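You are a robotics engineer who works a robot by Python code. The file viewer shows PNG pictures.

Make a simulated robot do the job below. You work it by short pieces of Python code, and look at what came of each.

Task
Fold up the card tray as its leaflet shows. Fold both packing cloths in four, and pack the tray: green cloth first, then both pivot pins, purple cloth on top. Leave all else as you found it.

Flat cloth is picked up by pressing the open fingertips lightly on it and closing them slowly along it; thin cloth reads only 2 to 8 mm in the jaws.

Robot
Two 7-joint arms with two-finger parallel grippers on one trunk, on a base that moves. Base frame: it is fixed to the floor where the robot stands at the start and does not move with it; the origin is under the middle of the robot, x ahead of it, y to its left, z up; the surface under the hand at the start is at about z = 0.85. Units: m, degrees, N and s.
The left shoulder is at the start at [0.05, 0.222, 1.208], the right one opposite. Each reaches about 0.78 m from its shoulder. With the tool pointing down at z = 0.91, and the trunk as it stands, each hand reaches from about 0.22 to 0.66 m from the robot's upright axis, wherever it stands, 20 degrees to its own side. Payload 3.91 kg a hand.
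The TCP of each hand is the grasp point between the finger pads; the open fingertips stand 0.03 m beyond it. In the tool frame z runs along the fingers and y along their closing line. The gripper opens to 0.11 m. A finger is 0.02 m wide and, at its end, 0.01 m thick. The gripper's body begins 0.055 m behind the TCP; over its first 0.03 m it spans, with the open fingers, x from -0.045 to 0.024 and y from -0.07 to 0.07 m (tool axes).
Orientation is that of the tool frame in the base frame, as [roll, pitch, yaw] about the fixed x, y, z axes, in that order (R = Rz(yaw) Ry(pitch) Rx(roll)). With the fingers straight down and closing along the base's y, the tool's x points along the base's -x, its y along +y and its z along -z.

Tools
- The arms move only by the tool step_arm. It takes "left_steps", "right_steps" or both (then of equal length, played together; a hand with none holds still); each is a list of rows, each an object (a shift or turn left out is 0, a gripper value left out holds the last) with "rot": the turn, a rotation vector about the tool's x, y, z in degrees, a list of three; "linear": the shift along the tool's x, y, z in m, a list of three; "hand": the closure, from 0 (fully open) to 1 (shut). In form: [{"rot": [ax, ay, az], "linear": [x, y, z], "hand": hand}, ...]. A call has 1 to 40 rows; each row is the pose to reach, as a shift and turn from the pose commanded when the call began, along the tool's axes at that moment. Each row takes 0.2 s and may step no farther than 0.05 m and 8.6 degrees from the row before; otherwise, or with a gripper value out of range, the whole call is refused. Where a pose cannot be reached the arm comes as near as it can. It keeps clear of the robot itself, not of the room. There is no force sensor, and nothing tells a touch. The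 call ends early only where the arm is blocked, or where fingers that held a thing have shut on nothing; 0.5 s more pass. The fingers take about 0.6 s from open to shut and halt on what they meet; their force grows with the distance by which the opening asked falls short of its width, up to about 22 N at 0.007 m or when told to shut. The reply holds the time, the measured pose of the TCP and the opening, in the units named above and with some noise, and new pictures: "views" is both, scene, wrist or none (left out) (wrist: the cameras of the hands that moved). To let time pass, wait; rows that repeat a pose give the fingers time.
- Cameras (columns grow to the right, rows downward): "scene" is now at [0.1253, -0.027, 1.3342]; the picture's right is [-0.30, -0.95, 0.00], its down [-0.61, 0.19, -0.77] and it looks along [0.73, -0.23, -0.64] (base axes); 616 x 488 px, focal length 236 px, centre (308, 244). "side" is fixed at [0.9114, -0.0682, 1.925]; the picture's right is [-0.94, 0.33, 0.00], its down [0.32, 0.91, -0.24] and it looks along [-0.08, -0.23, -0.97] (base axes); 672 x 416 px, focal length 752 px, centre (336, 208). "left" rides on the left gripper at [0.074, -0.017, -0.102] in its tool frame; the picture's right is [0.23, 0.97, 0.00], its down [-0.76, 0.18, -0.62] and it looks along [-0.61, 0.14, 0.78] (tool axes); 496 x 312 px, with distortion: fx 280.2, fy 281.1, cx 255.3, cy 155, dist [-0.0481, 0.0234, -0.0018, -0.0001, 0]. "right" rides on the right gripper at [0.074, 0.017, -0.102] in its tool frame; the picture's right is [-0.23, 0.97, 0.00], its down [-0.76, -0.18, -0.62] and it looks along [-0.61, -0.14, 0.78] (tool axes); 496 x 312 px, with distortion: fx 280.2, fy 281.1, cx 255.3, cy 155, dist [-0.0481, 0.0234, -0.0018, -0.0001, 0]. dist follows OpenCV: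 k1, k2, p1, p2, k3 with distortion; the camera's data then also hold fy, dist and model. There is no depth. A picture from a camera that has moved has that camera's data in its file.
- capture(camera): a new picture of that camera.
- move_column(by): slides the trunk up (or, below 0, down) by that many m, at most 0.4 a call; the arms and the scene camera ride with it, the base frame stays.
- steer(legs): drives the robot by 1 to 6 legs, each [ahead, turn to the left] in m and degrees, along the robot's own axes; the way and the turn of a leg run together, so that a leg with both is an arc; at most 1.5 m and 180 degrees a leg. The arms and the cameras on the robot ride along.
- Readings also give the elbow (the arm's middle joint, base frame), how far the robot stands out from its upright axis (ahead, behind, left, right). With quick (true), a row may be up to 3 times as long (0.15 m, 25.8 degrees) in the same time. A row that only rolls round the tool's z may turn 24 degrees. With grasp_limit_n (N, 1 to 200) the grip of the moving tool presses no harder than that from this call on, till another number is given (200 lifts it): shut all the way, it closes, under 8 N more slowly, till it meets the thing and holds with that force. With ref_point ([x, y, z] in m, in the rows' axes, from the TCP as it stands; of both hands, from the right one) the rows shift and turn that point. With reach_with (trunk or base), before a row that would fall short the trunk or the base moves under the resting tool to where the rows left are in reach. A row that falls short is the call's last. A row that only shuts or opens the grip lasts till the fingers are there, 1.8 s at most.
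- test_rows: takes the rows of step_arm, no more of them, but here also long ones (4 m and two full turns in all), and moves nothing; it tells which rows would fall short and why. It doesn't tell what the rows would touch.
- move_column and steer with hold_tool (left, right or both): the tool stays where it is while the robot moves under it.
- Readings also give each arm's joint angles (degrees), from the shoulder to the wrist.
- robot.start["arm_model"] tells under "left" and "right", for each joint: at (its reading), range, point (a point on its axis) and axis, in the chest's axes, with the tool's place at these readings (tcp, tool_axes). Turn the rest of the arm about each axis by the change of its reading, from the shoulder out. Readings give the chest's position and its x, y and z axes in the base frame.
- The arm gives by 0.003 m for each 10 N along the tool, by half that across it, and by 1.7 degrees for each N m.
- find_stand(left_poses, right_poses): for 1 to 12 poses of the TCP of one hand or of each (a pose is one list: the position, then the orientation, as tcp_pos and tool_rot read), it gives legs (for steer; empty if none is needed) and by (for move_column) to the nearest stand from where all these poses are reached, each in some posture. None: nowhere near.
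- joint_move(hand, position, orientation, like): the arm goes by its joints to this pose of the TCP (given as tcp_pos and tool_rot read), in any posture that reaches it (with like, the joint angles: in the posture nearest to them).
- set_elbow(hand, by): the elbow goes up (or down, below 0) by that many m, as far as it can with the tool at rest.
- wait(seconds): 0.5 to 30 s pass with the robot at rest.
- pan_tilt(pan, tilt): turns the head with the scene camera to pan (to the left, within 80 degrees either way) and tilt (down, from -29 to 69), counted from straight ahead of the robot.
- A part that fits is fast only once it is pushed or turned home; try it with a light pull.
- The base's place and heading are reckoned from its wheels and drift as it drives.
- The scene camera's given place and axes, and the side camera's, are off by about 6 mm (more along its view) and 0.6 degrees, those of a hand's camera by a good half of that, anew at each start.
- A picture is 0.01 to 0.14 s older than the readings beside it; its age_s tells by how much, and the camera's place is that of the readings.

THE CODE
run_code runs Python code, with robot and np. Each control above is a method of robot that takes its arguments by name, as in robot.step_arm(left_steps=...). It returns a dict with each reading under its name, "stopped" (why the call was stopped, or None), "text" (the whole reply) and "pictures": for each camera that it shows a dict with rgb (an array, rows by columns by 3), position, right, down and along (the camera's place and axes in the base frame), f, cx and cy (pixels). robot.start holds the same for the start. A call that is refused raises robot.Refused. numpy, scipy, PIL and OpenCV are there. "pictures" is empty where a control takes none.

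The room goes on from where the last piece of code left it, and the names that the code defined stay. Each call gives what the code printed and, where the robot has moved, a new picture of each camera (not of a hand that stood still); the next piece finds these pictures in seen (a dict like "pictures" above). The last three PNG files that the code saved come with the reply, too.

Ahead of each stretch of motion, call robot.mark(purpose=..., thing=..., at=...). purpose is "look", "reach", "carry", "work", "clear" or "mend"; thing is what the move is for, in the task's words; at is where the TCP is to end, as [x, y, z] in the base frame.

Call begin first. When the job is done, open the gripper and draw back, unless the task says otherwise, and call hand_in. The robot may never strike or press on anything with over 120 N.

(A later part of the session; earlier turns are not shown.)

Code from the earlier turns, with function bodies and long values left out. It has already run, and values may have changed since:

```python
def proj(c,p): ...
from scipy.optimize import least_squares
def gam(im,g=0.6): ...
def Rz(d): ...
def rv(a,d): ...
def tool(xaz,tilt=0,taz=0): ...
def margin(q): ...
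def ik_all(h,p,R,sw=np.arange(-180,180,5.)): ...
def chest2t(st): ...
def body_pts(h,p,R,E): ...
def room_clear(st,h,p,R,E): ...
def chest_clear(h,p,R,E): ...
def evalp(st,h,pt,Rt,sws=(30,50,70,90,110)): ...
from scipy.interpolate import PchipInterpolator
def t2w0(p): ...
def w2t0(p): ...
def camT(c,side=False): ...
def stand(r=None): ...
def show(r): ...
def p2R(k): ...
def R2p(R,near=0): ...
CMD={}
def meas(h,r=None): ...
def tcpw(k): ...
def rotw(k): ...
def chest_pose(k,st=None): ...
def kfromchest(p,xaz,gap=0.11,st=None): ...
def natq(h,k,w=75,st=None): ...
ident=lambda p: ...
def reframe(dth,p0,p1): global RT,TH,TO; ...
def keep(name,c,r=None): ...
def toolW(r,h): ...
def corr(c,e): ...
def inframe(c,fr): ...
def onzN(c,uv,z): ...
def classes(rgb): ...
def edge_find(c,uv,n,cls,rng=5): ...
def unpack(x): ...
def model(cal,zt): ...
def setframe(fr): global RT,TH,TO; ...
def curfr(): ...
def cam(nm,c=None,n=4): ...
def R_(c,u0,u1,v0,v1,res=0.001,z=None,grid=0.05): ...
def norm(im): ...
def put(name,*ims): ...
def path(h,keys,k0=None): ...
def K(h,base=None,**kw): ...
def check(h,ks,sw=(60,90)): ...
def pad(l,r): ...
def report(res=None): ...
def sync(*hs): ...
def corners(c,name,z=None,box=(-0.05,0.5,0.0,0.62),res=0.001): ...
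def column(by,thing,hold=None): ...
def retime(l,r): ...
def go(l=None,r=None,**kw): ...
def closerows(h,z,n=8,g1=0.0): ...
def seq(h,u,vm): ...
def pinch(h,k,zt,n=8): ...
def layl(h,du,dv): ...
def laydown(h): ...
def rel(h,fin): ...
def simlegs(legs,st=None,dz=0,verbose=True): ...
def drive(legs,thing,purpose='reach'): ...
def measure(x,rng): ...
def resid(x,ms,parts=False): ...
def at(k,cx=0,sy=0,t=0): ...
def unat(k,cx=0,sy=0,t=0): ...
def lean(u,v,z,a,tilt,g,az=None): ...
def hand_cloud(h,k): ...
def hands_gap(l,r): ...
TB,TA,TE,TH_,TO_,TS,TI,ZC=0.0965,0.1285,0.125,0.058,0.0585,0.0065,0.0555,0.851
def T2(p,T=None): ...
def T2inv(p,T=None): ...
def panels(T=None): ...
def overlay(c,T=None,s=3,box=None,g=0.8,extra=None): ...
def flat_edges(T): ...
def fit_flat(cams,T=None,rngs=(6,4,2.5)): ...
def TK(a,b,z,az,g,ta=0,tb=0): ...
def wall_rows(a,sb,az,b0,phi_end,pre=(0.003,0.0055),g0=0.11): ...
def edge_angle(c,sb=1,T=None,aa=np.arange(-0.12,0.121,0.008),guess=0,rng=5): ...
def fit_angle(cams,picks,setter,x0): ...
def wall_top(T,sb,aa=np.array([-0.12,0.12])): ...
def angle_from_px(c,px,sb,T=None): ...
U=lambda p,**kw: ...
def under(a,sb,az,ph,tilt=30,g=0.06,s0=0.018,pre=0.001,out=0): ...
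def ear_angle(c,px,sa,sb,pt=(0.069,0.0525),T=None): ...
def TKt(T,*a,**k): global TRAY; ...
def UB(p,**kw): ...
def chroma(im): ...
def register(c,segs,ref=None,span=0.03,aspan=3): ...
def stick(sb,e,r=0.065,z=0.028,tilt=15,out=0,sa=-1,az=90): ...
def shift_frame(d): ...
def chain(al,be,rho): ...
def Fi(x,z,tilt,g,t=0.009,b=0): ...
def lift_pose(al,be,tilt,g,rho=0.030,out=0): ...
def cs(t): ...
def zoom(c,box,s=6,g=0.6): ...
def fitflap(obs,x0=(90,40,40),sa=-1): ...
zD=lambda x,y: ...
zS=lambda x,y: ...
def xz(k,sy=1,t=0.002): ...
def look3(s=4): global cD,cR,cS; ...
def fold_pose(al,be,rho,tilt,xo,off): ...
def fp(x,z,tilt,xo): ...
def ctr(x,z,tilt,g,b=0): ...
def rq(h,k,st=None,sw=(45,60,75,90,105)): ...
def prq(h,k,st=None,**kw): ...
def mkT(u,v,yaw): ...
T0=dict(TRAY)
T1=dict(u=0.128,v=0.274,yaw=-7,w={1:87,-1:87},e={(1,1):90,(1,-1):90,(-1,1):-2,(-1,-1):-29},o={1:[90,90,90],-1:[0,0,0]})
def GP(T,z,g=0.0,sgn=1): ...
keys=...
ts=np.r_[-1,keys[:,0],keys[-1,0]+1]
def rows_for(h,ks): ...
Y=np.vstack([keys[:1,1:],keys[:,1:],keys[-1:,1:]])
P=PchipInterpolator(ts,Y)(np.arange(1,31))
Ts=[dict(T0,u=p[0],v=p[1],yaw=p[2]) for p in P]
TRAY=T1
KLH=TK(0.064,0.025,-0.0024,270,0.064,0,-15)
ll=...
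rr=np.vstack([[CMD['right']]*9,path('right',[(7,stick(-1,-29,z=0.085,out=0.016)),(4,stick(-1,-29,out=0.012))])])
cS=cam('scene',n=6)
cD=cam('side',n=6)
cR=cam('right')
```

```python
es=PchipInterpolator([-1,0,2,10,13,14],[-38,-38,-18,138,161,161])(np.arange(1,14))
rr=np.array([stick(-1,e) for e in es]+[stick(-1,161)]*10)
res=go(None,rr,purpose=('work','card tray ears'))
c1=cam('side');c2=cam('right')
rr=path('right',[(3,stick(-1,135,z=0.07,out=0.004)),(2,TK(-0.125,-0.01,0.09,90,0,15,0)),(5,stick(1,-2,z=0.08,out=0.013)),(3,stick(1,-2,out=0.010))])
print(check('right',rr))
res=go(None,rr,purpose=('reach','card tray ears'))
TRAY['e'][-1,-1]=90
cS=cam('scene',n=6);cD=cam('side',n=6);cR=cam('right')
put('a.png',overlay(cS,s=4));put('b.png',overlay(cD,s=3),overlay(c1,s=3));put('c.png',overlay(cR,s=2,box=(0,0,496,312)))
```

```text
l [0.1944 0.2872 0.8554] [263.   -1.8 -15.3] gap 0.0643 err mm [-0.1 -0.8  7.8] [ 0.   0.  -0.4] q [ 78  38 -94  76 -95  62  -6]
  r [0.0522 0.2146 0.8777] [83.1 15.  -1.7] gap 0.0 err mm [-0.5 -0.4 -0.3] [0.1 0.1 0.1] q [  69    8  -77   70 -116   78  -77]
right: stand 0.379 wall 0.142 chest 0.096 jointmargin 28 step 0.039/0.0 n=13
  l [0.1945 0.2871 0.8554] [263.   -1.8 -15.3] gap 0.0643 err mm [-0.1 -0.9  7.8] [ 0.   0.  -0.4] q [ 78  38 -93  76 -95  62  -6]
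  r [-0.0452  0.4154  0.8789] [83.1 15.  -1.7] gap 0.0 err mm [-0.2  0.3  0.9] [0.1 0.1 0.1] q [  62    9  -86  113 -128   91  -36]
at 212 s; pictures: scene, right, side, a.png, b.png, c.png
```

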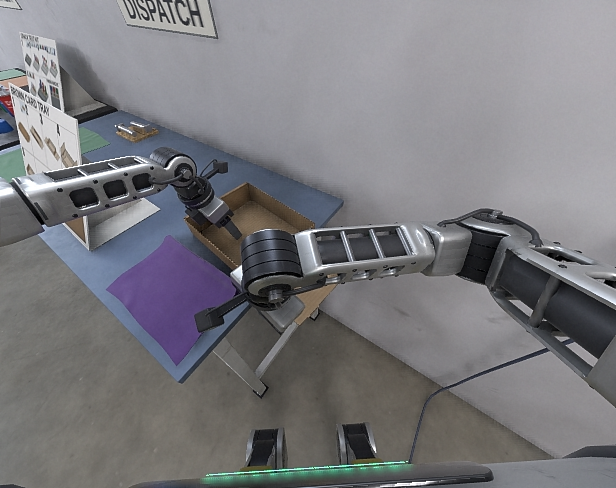

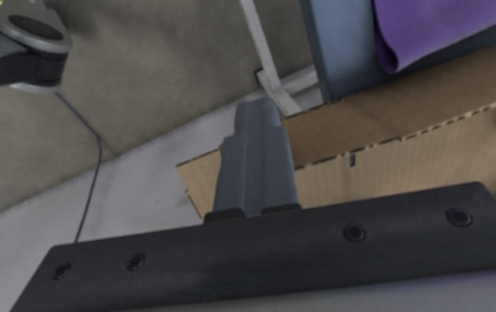

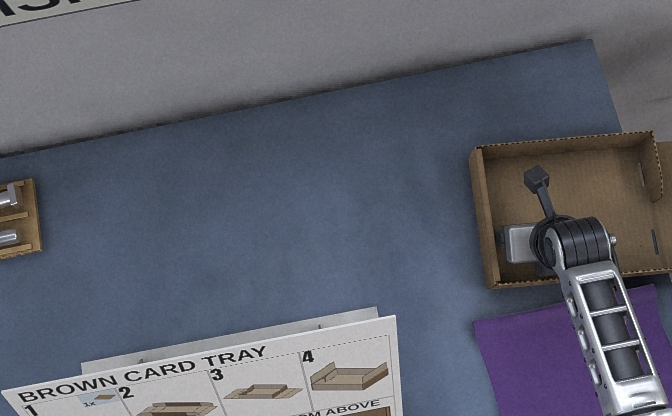

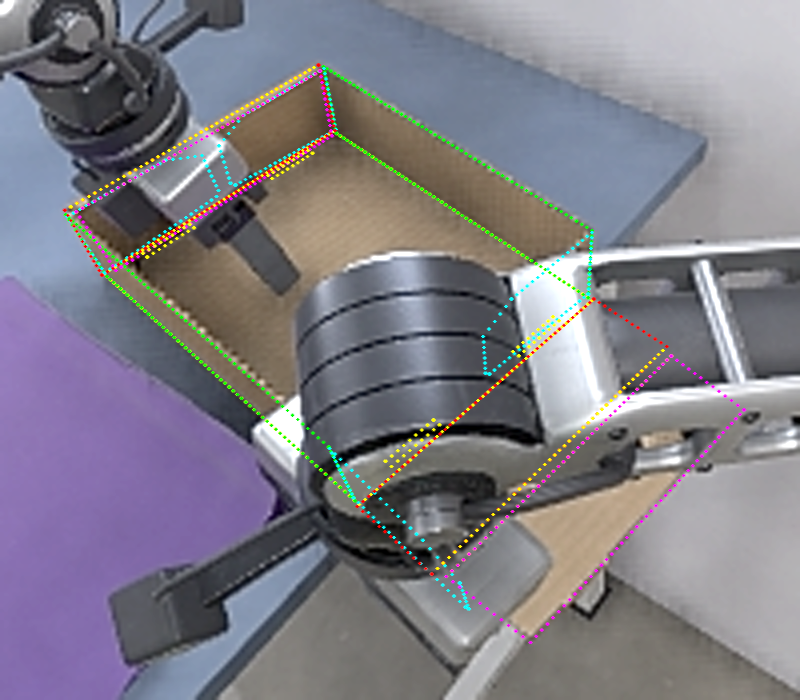

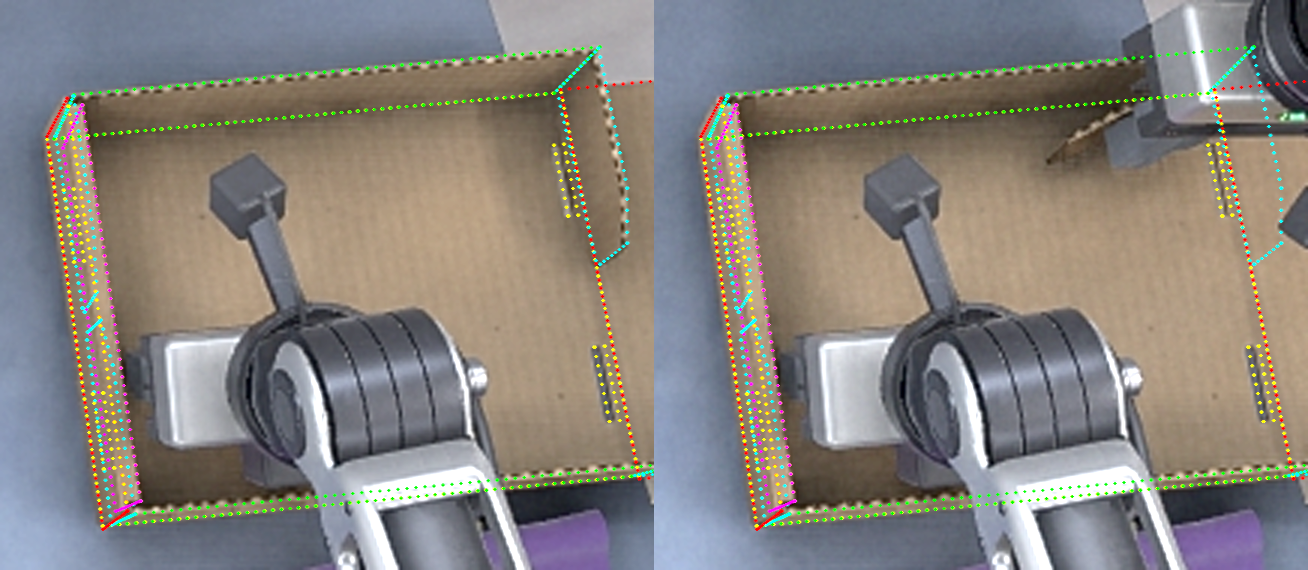

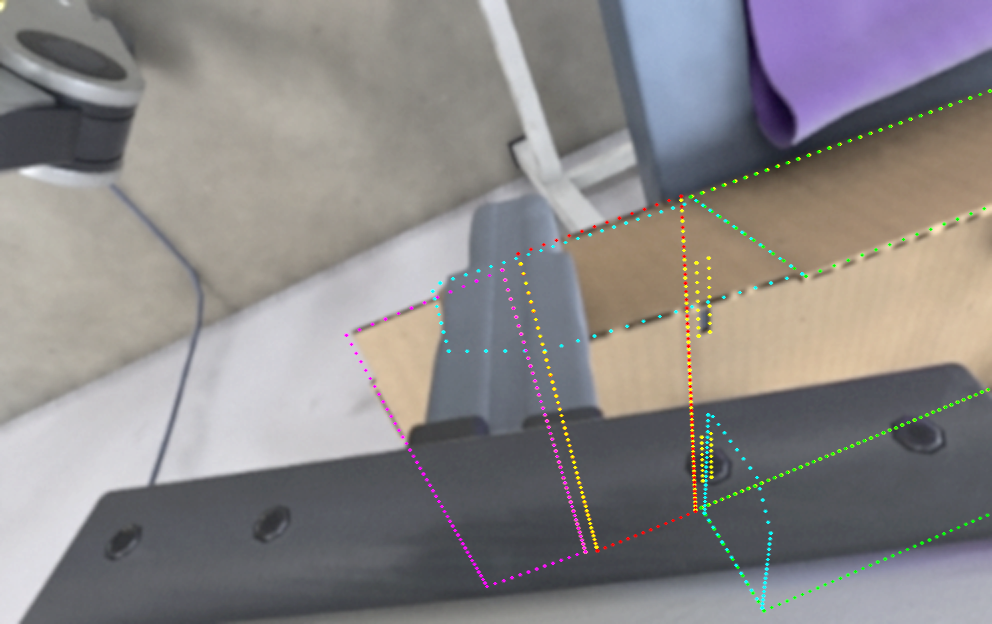

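```python
es=PchipInterpolator([-1,0,2,9,12,13],[-11,-11,8,138,161,161])(np.arange(1,13))
tl=np.linspace(15,20,12)
rr=np.array([stick(1,e,tilt=t) for e,t in zip(es,tl)]+[stick(1,161,tilt=20)]*10)
print(hands_gap(None,rr),check('right',rr))
res=go(None,rr,purpose=('work','card tray ears'))
c1=cam('side')
rr=path('right',[(3,stick(1,135,z=0.07,tilt=20,out=0.004)),(2,TK(-0.135,0.015,0.088,90,0,22,0)),(4,TK(-0.255,0,0.06,90,0,27,0)),(2,TK(-0.275,0,0.02,90,0,28,0))])
print(check('right',rr))
res=go(None,rr,purpose=('reach','card tray end wall'))
TRAY['e'][-1,1]=90
cS=cam('scene',n=6);cD=cam('side',n=6);cR=cam('right')
put('a.png',overlay(cS,s=4));put('b.png',overlay(cD,s=3),overlay(c1,s=3));put('c.png',overlay(cR,s=2,box=(0,0,496,312)))
```

```text
0.03029034605614216 right: stand 0.334 wall 0.145 chest 0.103 jointmargin 25 step 0.028/0.5 n=22
  l [0.1945 0.287  0.8554] [263.   -1.8 -15.3] gap 0.0643 err mm [-0.1 -1.   7.8] [ 0.   0.  -0.4] q [ 78  38 -94  76 -95  62  -6]
  r [0.0677 0.3429 0.8785] [83.  19.8 -2.3] gap 0.0 err mm [-0.8 -0.6  0.5] [-0.  -0.1  0.1] q [  66    2  -82   85 -125   78  -54]
right: stand 0.338 wall 0.118 chest 0.098 jointmargin 9 step 0.037/1.4 n=11
  l [0.1945 0.287  0.8554] [263.   -1.8 -15.3] gap 0.0643 err mm [-0.1 -1.   7.8] [ 0.   0.  -0.4] q [ 78  38 -93  76 -95  62  -6]
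  r [-0.1461  0.3051  0.8704] [83.1 27.8 -3.4] gap 0.0 err mm [-1.2  0.6  0.4] [0.1 0.  0. ] q [  54   48  -82  135 -139   71  -49]
at 219 s; pictures: scene, right, side, a.png, b.png, c.png
```

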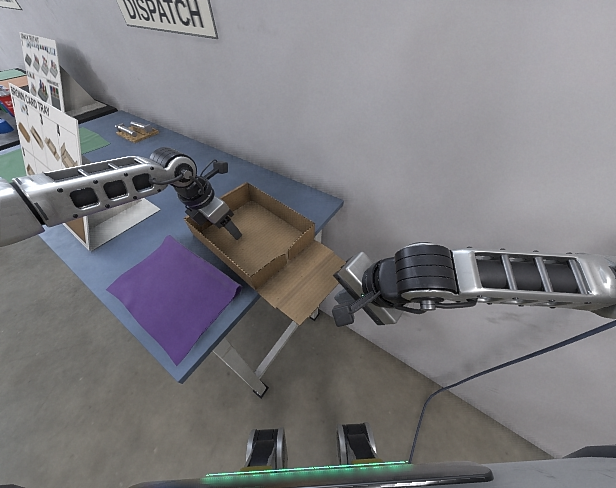

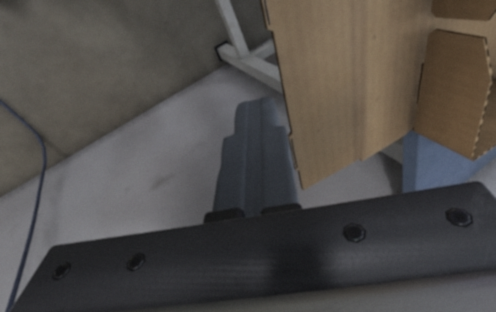

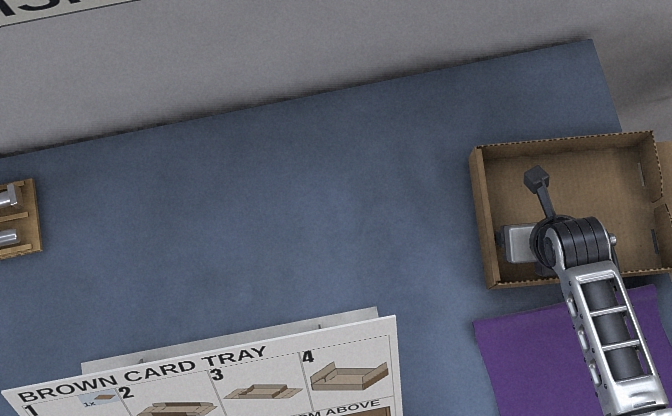

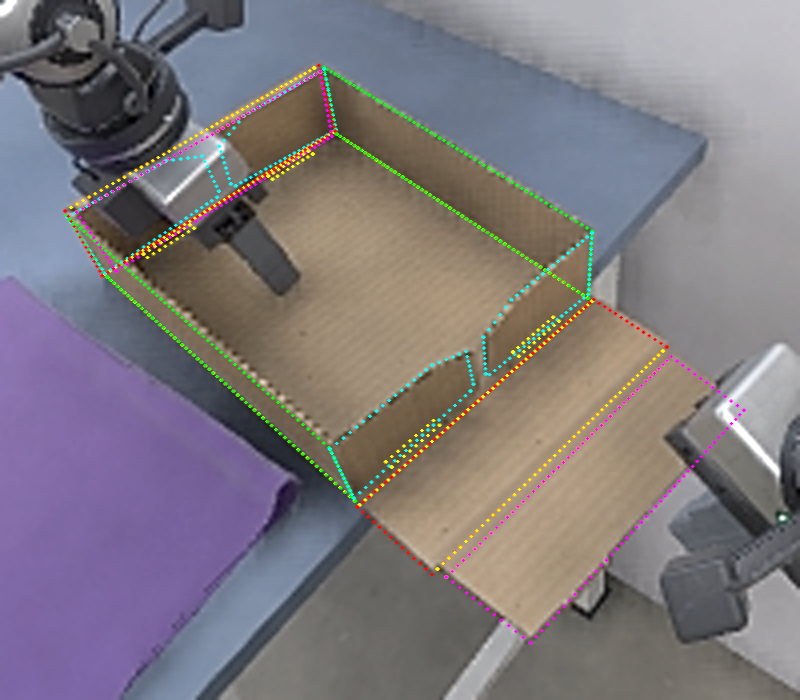

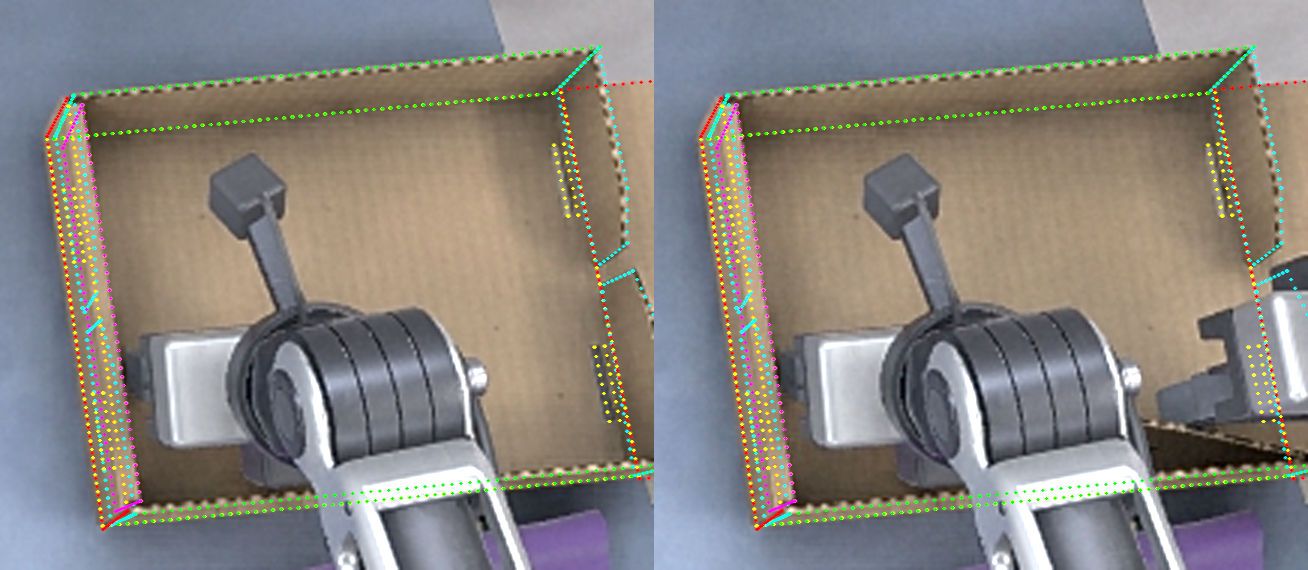

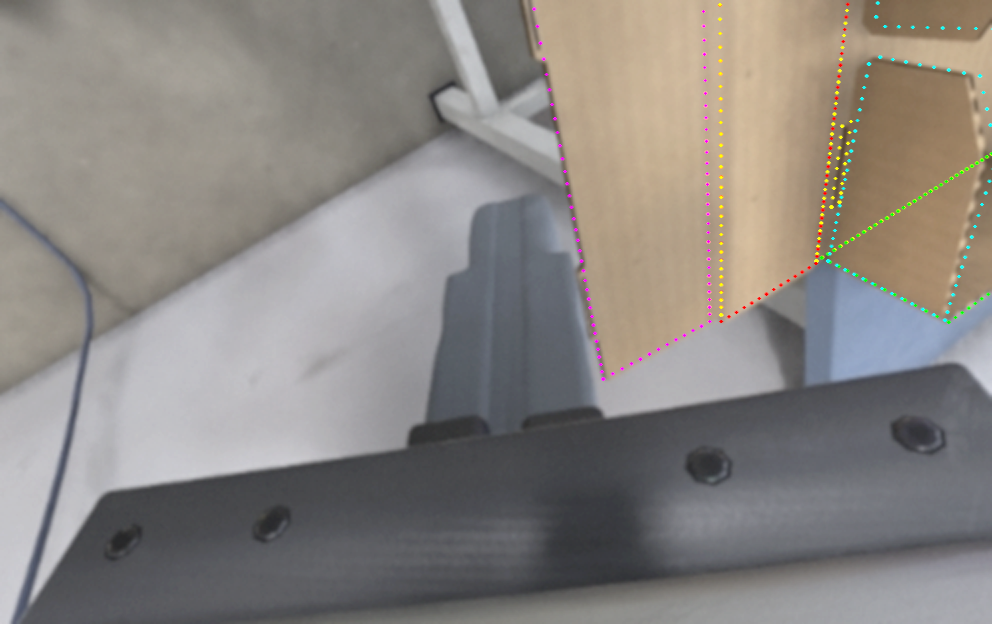

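```python
SEQ2=[(0,0,28,0,.035),(3,2,28,0,.035),(9,5,29,0,.036),(17,10,30,0,.039),(26,15,30,0,.042),(36,21,30,0,.0445),(46,27,30,0.008,.045),(56,34,30,0.020,.045),(66,42,30,0.034,.045),(74,51,30,0.047,.045),(80,61,30,0.055,.045),(83,71,29,0.055,.045),(85,81,27,0.055,.045),(85.5,91,25,0.052,.045)]
rr=np.vstack([path('right',[(3,lift_pose(*SEQ2[0],out=0.007))]),[lift_pose(*s) for s in SEQ2]])
for k,s in zip(rr[3:],SEQ2): print(s[:2],xz(k),xz(k,-1,0),'crease1',np.round([-0.0585*cs(s[0])[0],0.001+0.0585*cs(s[0])[1]],4))
go(None,rr,test=True)
```

```text
(0, 0) [-0.1206 -0.0233] [-0.1224 -0.0242] crease1 [-0.0585  0.001 ]
(3, 2) [-0.1204 -0.0149] [-0.1221 -0.0158] crease1 [-0.0584  0.0041]
(9, 5) [-0.1184  0.0015] [-0.1202  0.0005] crease1 [-0.0578  0.0102]
(17, 10) [-0.1132  0.0251] [-0.1149  0.0241] crease1 [-0.0559  0.0181]
(26, 15) [-0.1033  0.0487] [-0.1051  0.0477] crease1 [-0.0526  0.0266]
(36, 21) [-0.0841  0.0727] [-0.0859  0.0717] crease1 [-0.0473  0.0354]
(46, 27) [-0.0641  0.0879] [-0.0728  0.0829] crease1 [-0.0406  0.0431]
(56, 34) [-0.0417  0.0972] [-0.0607  0.0862] crease1 [-0.0327  0.0495]
(66, 42) [-0.0172  0.1005] [-0.0484  0.0825] crease1 [-0.0238  0.0544]
(74, 51) [0.0039 0.0976] [-0.0386  0.0731] crease1 [-0.0161  0.0572]
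(80, 61) [0.0204 0.0903] [-0.029   0.0618] crease1 [-0.0102  0.0586]
(83, 71) [0.0299 0.082 ] [-0.02    0.0544] crease1 [-0.0071  0.0591]
(85, 81) [0.0359 0.0732] [-0.0149  0.0474] crease1 [-0.0051  0.0593]
(85.5, 91) [0.0382 0.065 ] [-0.0108  0.0422] crease1 [-0.0046  0.0593]
right: stand 0.407 wall 0.118 chest 0.099 jointmargin 12 step 0.031/2.0 n=17
every row is in reach
at 219 s; pictures: scene, side
```

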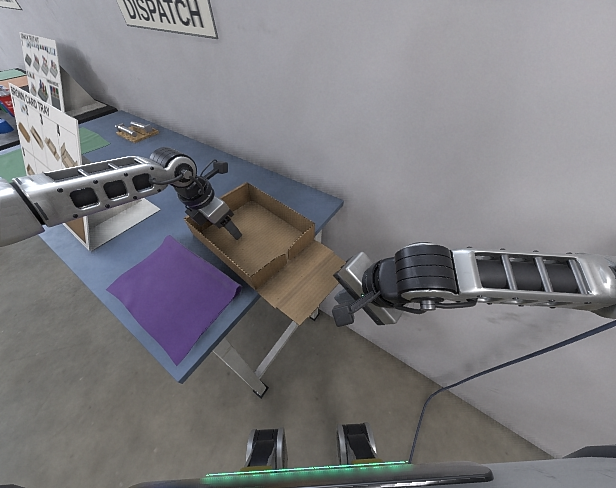

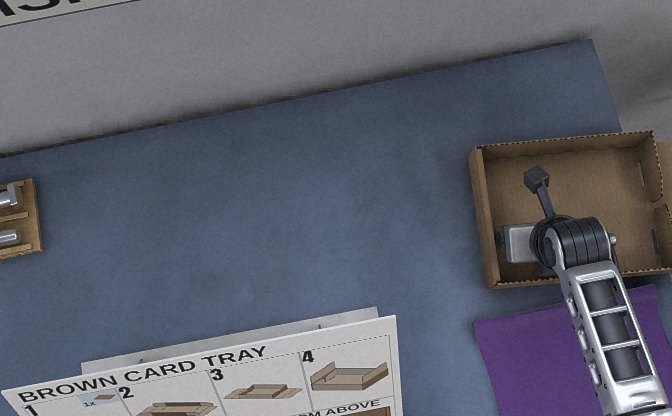

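```python
ROWS=rr.copy()
res=go(None,ROWS[:13],purpose=('work','card tray end wall'))
TRAY['o'][-1]=[74,27,24]
def look4():
    global cS,cR,cD
    cS=cam('scene',n=6);cR=cam('right');cD=cam('side',n=6)
    put('a.png',overlay(cD,s=5,box=(560,110,672,300)),zoom(cD,(560,110,672,300),5));put('b.png',overlay(cS,s=7,box=(220,200,360,325)));put('c.png',overlay(cR,s=2,box=(0,0,496,312)))
    print(xz(meas('right')),xz(meas('right'),-1,0))
look4()
```

```text
l [0.1946 0.2868 0.8554] [263.   -1.8 -15.4] gap 0.0643 err mm [ 0.  -1.2  7.8] [ 0.   0.  -0.5] q [ 78  38 -93  76 -95  62  -6]
  r [-0.0184  0.2889  0.9365] [83.  29.8 -3.7] gap 0.0467 err mm [-0.8  0.   1.7] [ 0.  -0.  -0.1] q [  66   26  -76  114 -127   77  -52]
[0.0029 0.0992] [-0.0392  0.0748]
at 222 s; pictures: scene, right, side, a.png, b.png, c.png
```

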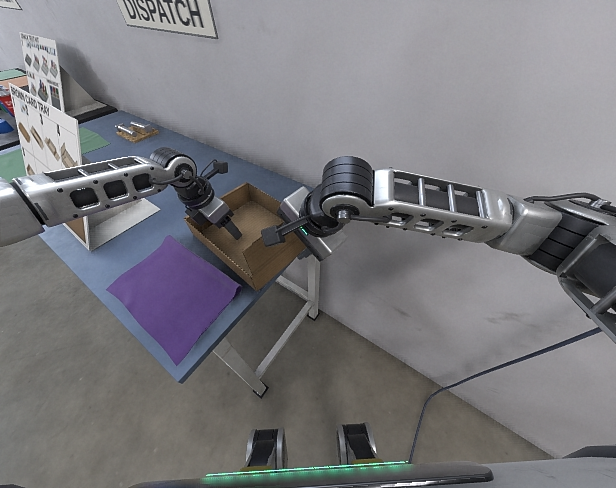

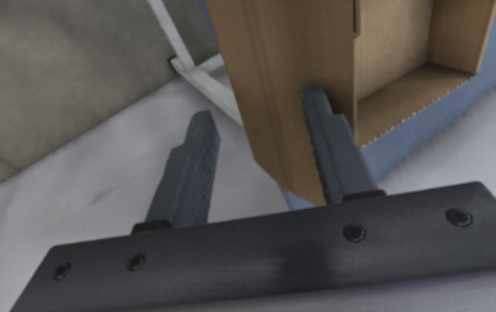

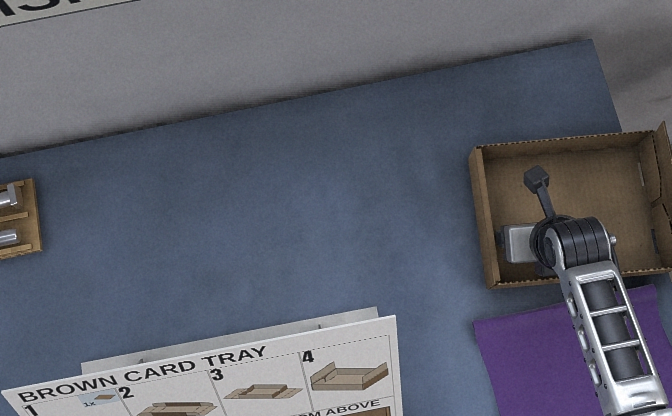

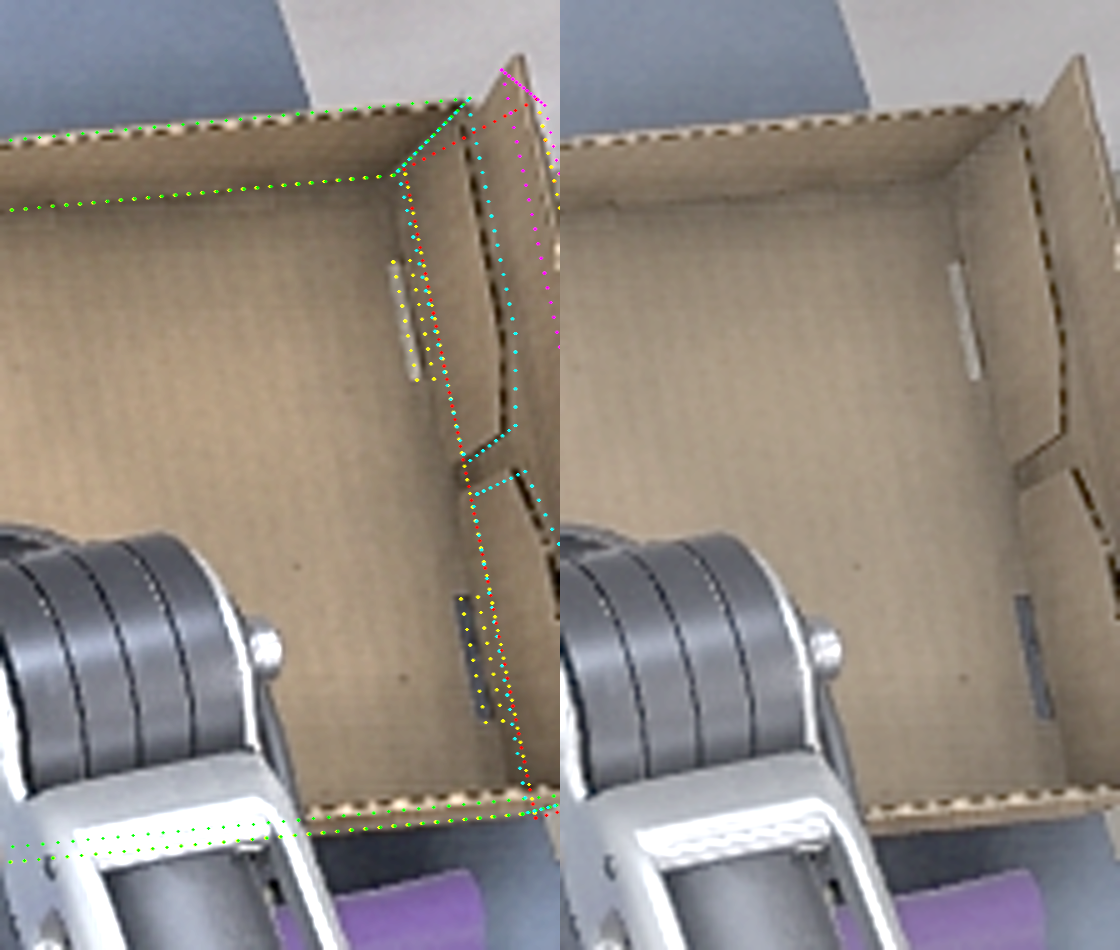

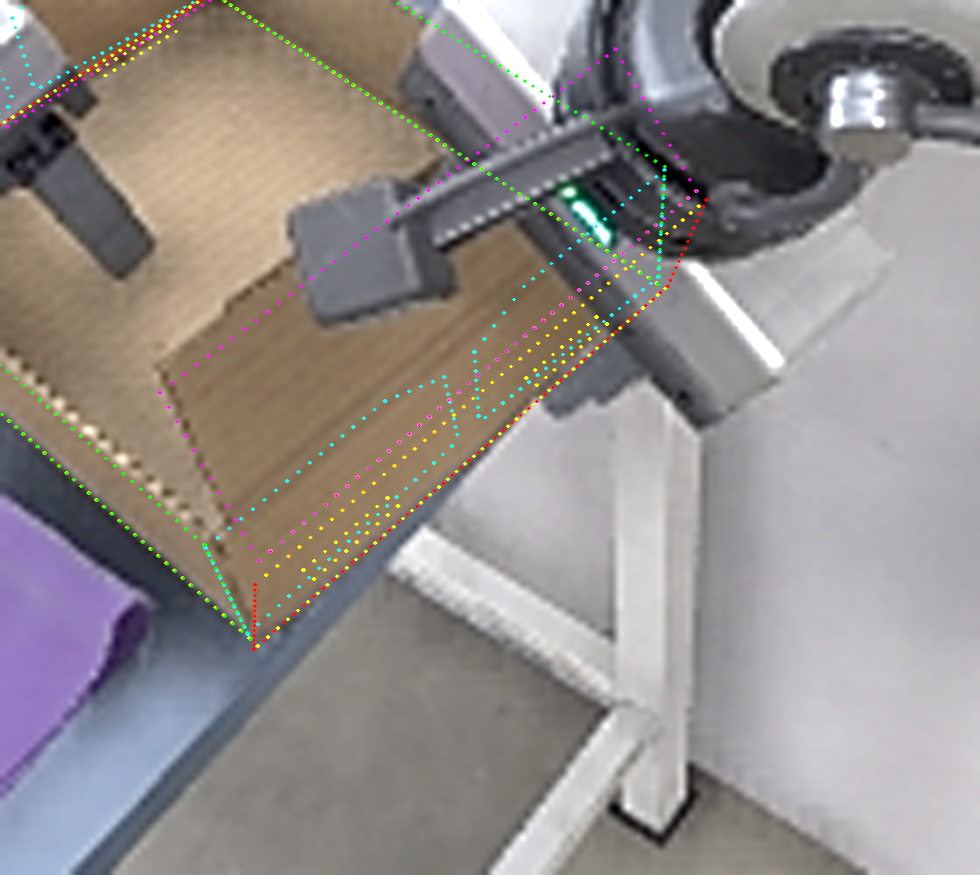

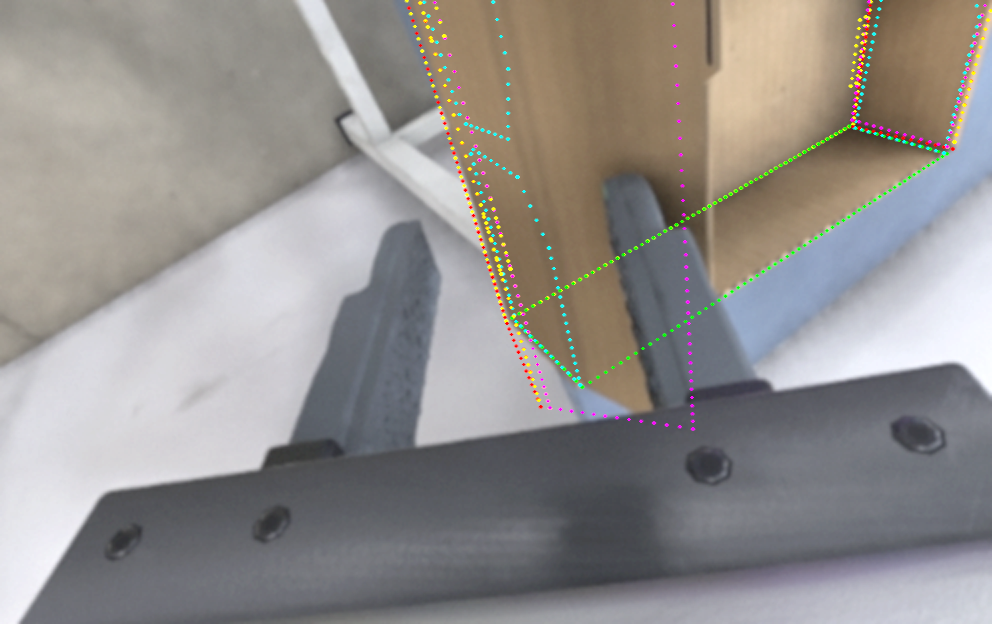

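```python
zS2=lambda x,y:np.array([220+x/7,200+y/7])-0.43
def fit3(obs,lines=(),x0=(85,20,15),sa=-1,prior=0.05):
    def fn(x):
        T=dict(TRAY);T['o']=dict(TRAY['o']);T['o'][sa]=list(x);P=panels(T);o=[prior*(x[1]-1.3*x[2])]
        for c,nm,i,px in obs: o+=list(proj(c,P[nm,sa][i])[0]-px)
        for c,nm,i,j,px in lines:
            Q=P[nm,sa][i]+(P[nm,sa][j]-P[nm,sa][i])*np.linspace(0,1,400)[:,None];d=Q-c['position'];Q=Q[d@c['along']>0.55*np.linalg.norm(d,axis=1)]
            uv=proj(c,Q);m=np.argmin(np.linalg.norm(uv-px,axis=1));m=min(m,len(uv)-2);t=uv[m+1]-uv[m];t/=np.linalg.norm(t);o.append(np.cross(t,px-uv[m]))
        return o
    s=least_squares(fn,x0,diff_step=1e-3);return s.x,np.round(s.fun,1)
x,e=fit3([(cD,'i',1,zD(519,56)),(cS,'i',2,zS2(158,371)),(cS,'o',2,zS2(236,545))],[(cR,'i',1,2,np.array([710,150])/2),(cR,'i',1,2,np.array([714,280])/2)]);print(x,e)
def chain3(al,s1,s2,rho):
    d=lambda t:np.array([-np.cos(np.radians(t)),np.sin(np.radians(t))])
    p=np.array([0,0.001])+TO_*d(al)+TS*d(al+s1)+rho*d(al+s1+s2);return p-0.001*d(al+s1+s2+90)
def rho_of(x,p):
    a=chain3(*x,0);d=chain3(*x,1)-a;return (p-a)@d,np.cross(d,p-a)
print(rho_of(x,xz(meas('right'),1,0.009)),rho_of(x,xz(meas('right'),1,0.002)))
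```

```text
[88.4429 12.8327  6.9689] [ 0.2 -0.7  0.2 -1.  -0.2 -2.4  0.8 -0.1  1.1]
(np.float64(0.03790471983411226), array(0.0017)) (np.float64(0.032682766783451736), array(0.0064))
at 222 s; pictures: none, as the robot has not moved
```

```python
def pose3(al,s1,s2,rho,t,tilt,g,press=0.0,dx=0):
    p=chain3(al,s1,s2,rho);ph=np.radians(al+s1+s2);n=np.array([np.sin(ph),np.cos(ph)])
    p=p+np.array([dx,-press]);return Fi(p[0],p[1],tilt,g,t=t)
rr=np.array([pose3(87,13,7,0.047,0.0105,30,0.05),pose3(87,21,13,0.047,0.010,30,0.055,0.0005),pose3(87,29,19,0.047,0.0095,30,0.056,0.001),pose3(87,37,25,0.047,0.009,30,0.056,0.0015),pose3(87,45,31,0.0395,0.002,28,0.055,0.0025),pose3(87,54,38,0.039,0.002,26,0.053,0.003,-0.001)])
for k in rr: print(xz(k,1,0.009),xz(k),xz(k,-1,0))
res=go(None,rr,purpose=('work','card tray inner wall'))
TRAY['o'][-1]=[88,54,38]
look4()
```

```text
[0.0096 0.1103] [0.0035 0.1068] [-0.0415  0.0808]
[0.0214 0.1054] [0.0154 0.1019] [-0.034   0.0734]
[0.0319 0.098 ] [0.0258 0.0945] [-0.0244  0.0655]
[0.0403 0.0884] [0.0343 0.0849] [-0.0159  0.0559]
[0.0449 0.0775] [0.0388 0.0743] [-0.0116  0.0475]
[0.0463 0.0653] [0.04   0.0622] [-0.0095  0.0381]
  l [0.1947 0.2868 0.8554] [263.1  -1.8 -15.4] gap 0.0643 err mm [ 0.1 -1.2  7.8] [ 0.1  0.1 -0.5] q [ 78  38 -93  76 -95  62  -6]
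  r [0.0152 0.2847 0.9029] [83.1 26.5 -3.2] gap 0.0525 err mm [ 0.5 -0.2  3.2] [ 0.1  0.7 -0. ] q [  65   20  -78  102 -127   75  -56]
[0.0401 0.0656] [-0.0086  0.0411]
at 224 s; pictures: scene, right, side, a.png, b.png, c.png
```

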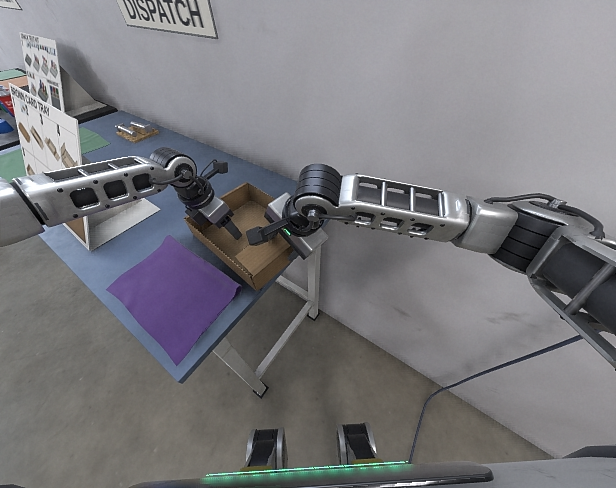

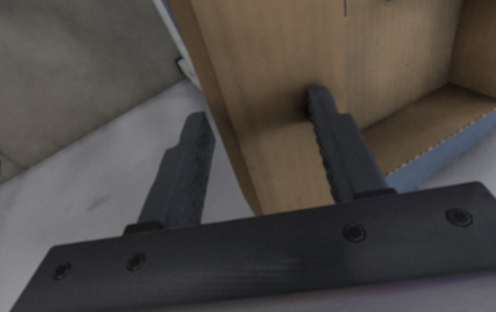

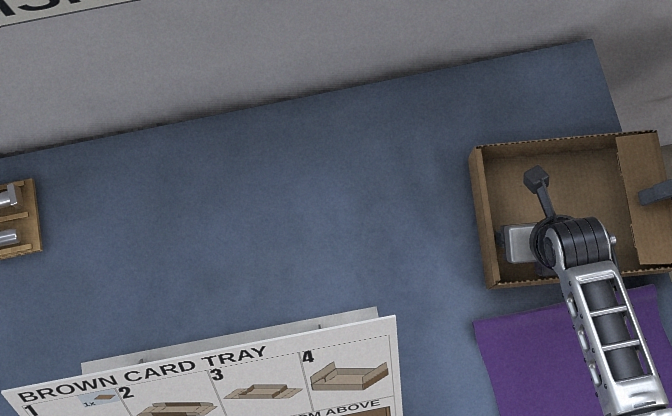

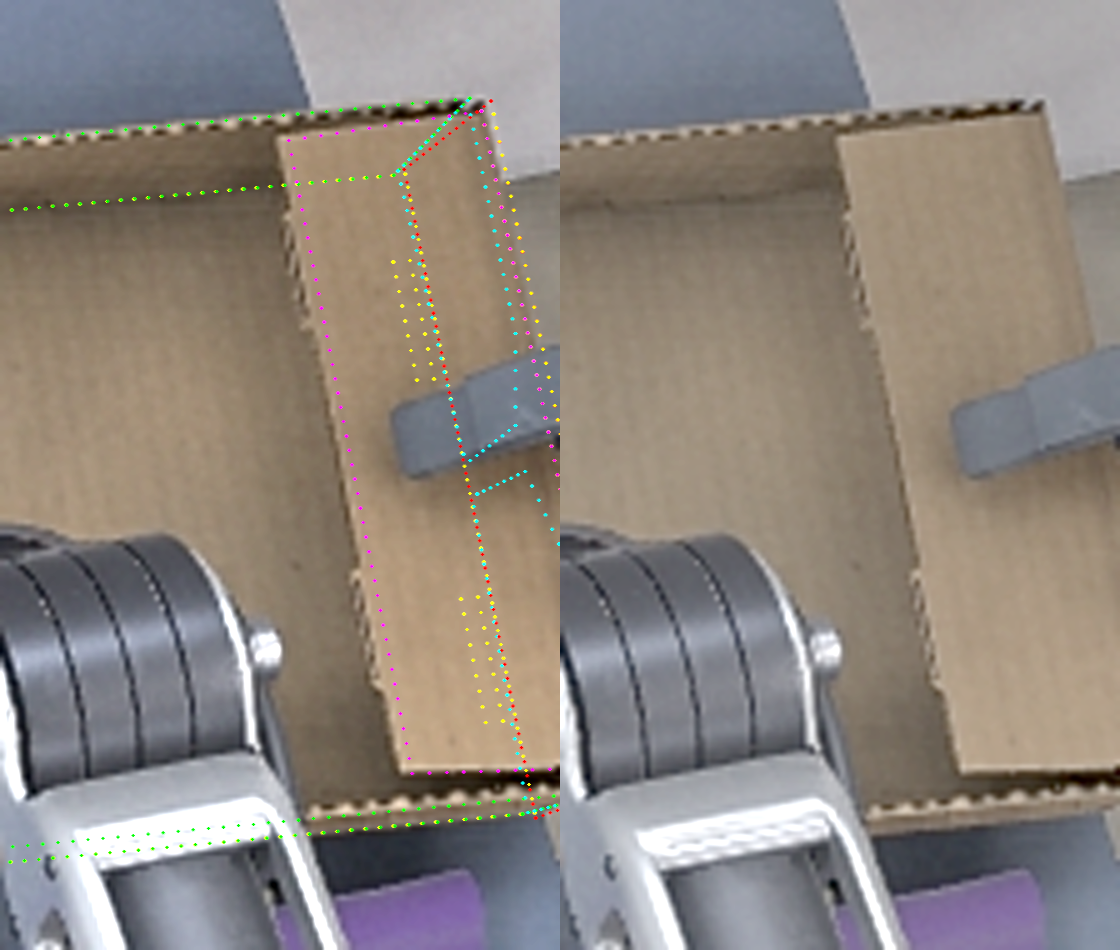

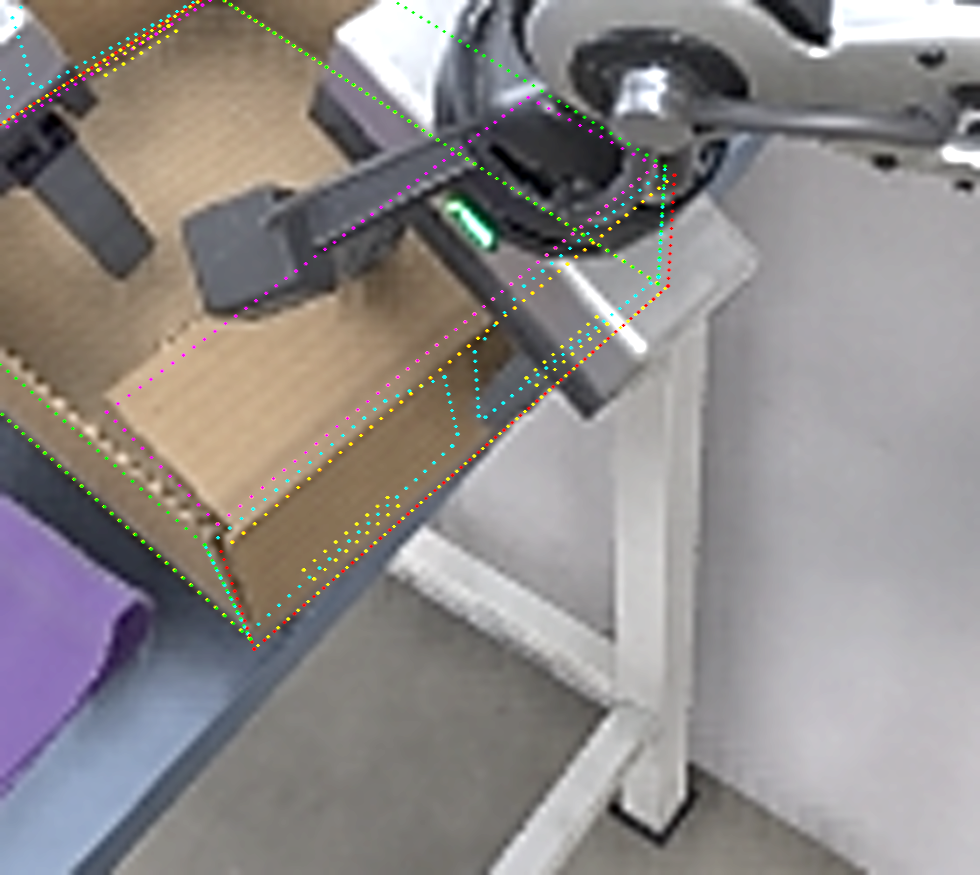

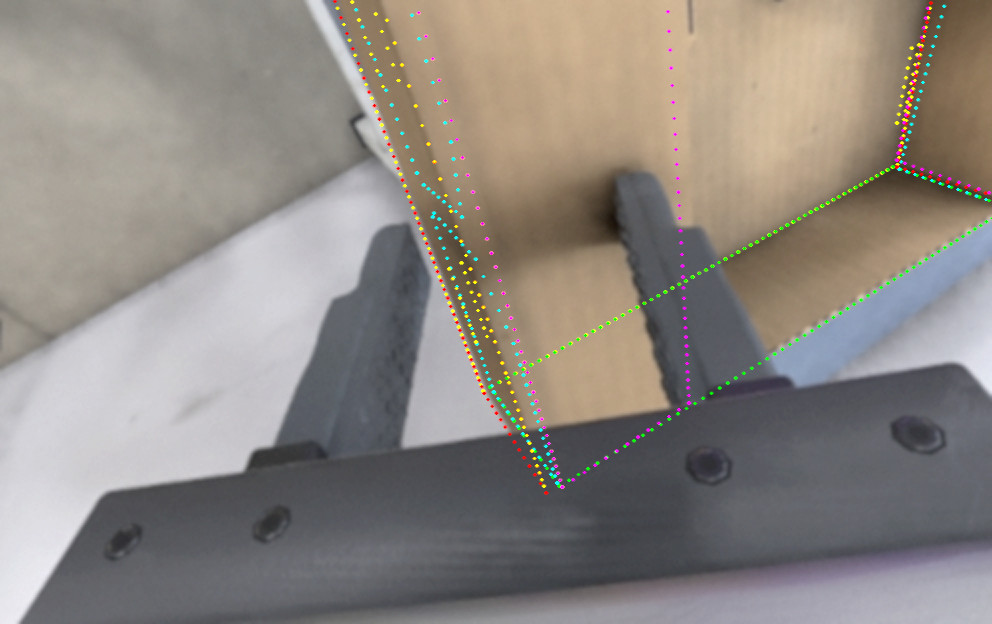

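```python
x,e=fit3([(cD,'i',1,zD(276,134)),(cD,'i',2,zD(400,772)),(cD,'o',1,zD(483,103)),(cS,'i',2,zS2(105,394)),(cS,'o',2,zS2(228,541))],[(cR,'i',1,2,np.array([692,150])/2)],x0=(89,54,38),prior=0.02);print(x,e)
print(rho_of(x,xz(meas('right'),1,0.002)))
def pose4(al,s1,s2,rho,tilt,xo,off):
    p=chain3(al,s1,s2,rho)+off;return fp(p[0],p[1],tilt,xo)
rr=np.array([pose4(88,62,44,0.038,23,-0.007,(-0.001,-0.0033)),pose4(88,71,50,0.038,19,-0.005,(-0.0015,-0.0033)),pose4(88,80,56,0.0385,14,-0.0035,(-0.002,-0.0033)),pose4(89,88,61,0.039,8,-0.0025,(-0.002,-0.003))])
for k in rr: print(xz(k),xz(k,-1,0),k[6])
```

```text
[90.7438 63.0425 22.5767] [ 0.7  0.7  0.9  0.5  0.1 -0.5 -0.3 -1.1  1.  -2.   0.6  0. ]
(np.float64(0.03365986101953445), array(0.0001))
[0.0397 0.0512] [-0.007   0.0314] 0.04873379448944204
[0.0362 0.0409] [-0.005   0.0267] 0.0416236915605116
[0.0307 0.0315] [-0.0035  0.023 ] 0.0332527364646362
[0.025  0.0243] [-0.0025  0.0204] 0.025755136682840785
at 224 s; pictures: none, as the robot has not moved
```

```python
rr=np.array([pose4(89,75,31,0.034,22,-0.007,(-0.001,-0.0035)),pose4(89,87,34,0.034,17,-0.005,(-0.0015,-0.0037)),pose4(89,98,38,0.0345,11,-0.003,(-0.002,-0.0037)),pose4(89,105,41,0.0375,5,-0.002,(-0.002,-0.004)),pose4(89,110,44,0.043,0,-0.0012,(-0.0015,-0.004)),pose4(89,113,45,0.0475,-3,-0.0025,(-0.0003,-0.0035))])
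for k in rr: print(xz(k),xz(k,-1,0),k[6])
print(hands_gap(None,rr),check('right',rr))
res=go(None,rr,purpose=('work','card tray inner wall'))
TRAY['o'][-1]=[89,113,45]
look4()
```

```text
[0.0373 0.0499] [-0.007  0.032] 0.045808783735411564
[0.0339 0.0401] [-0.005   0.0282] 0.03868584207719094
[0.0285 0.0313] [-0.003   0.0252] 0.030123066142545493
[0.0256 0.0238] [-0.002   0.0214] 0.025719706704484948
[0.024  0.0155] [-0.0012  0.0155] 0.023237502977803345
[0.0242 0.0102] [-0.0025  0.0116] 0.02472258510895574
0.03820349445135133 right: stand 0.363 wall 0.144 chest 0.153 jointmargin 24 step 0.008/6.0 n=6
  l [0.1947 0.2867 0.8554] [263.1  -1.8 -15.6] gap 0.0643 err mm [ 0.1 -1.3  7.8] [ 0.1  0.  -0.7] q [ 78  38 -93  76 -95  62  -6]
  r [0.0112 0.2852 0.8685] [83.  -2.2  0.2] gap 0.0256 err mm [ 0.9 -0.2  7.5] [-0.   0.8 -0.2] q [  71    2  -82   71 -110   93  -68]
[0.0256 0.018 ] [-0.002  0.019]
at 226 s; pictures: scene, right, side, a.png, b.png, c.png
```

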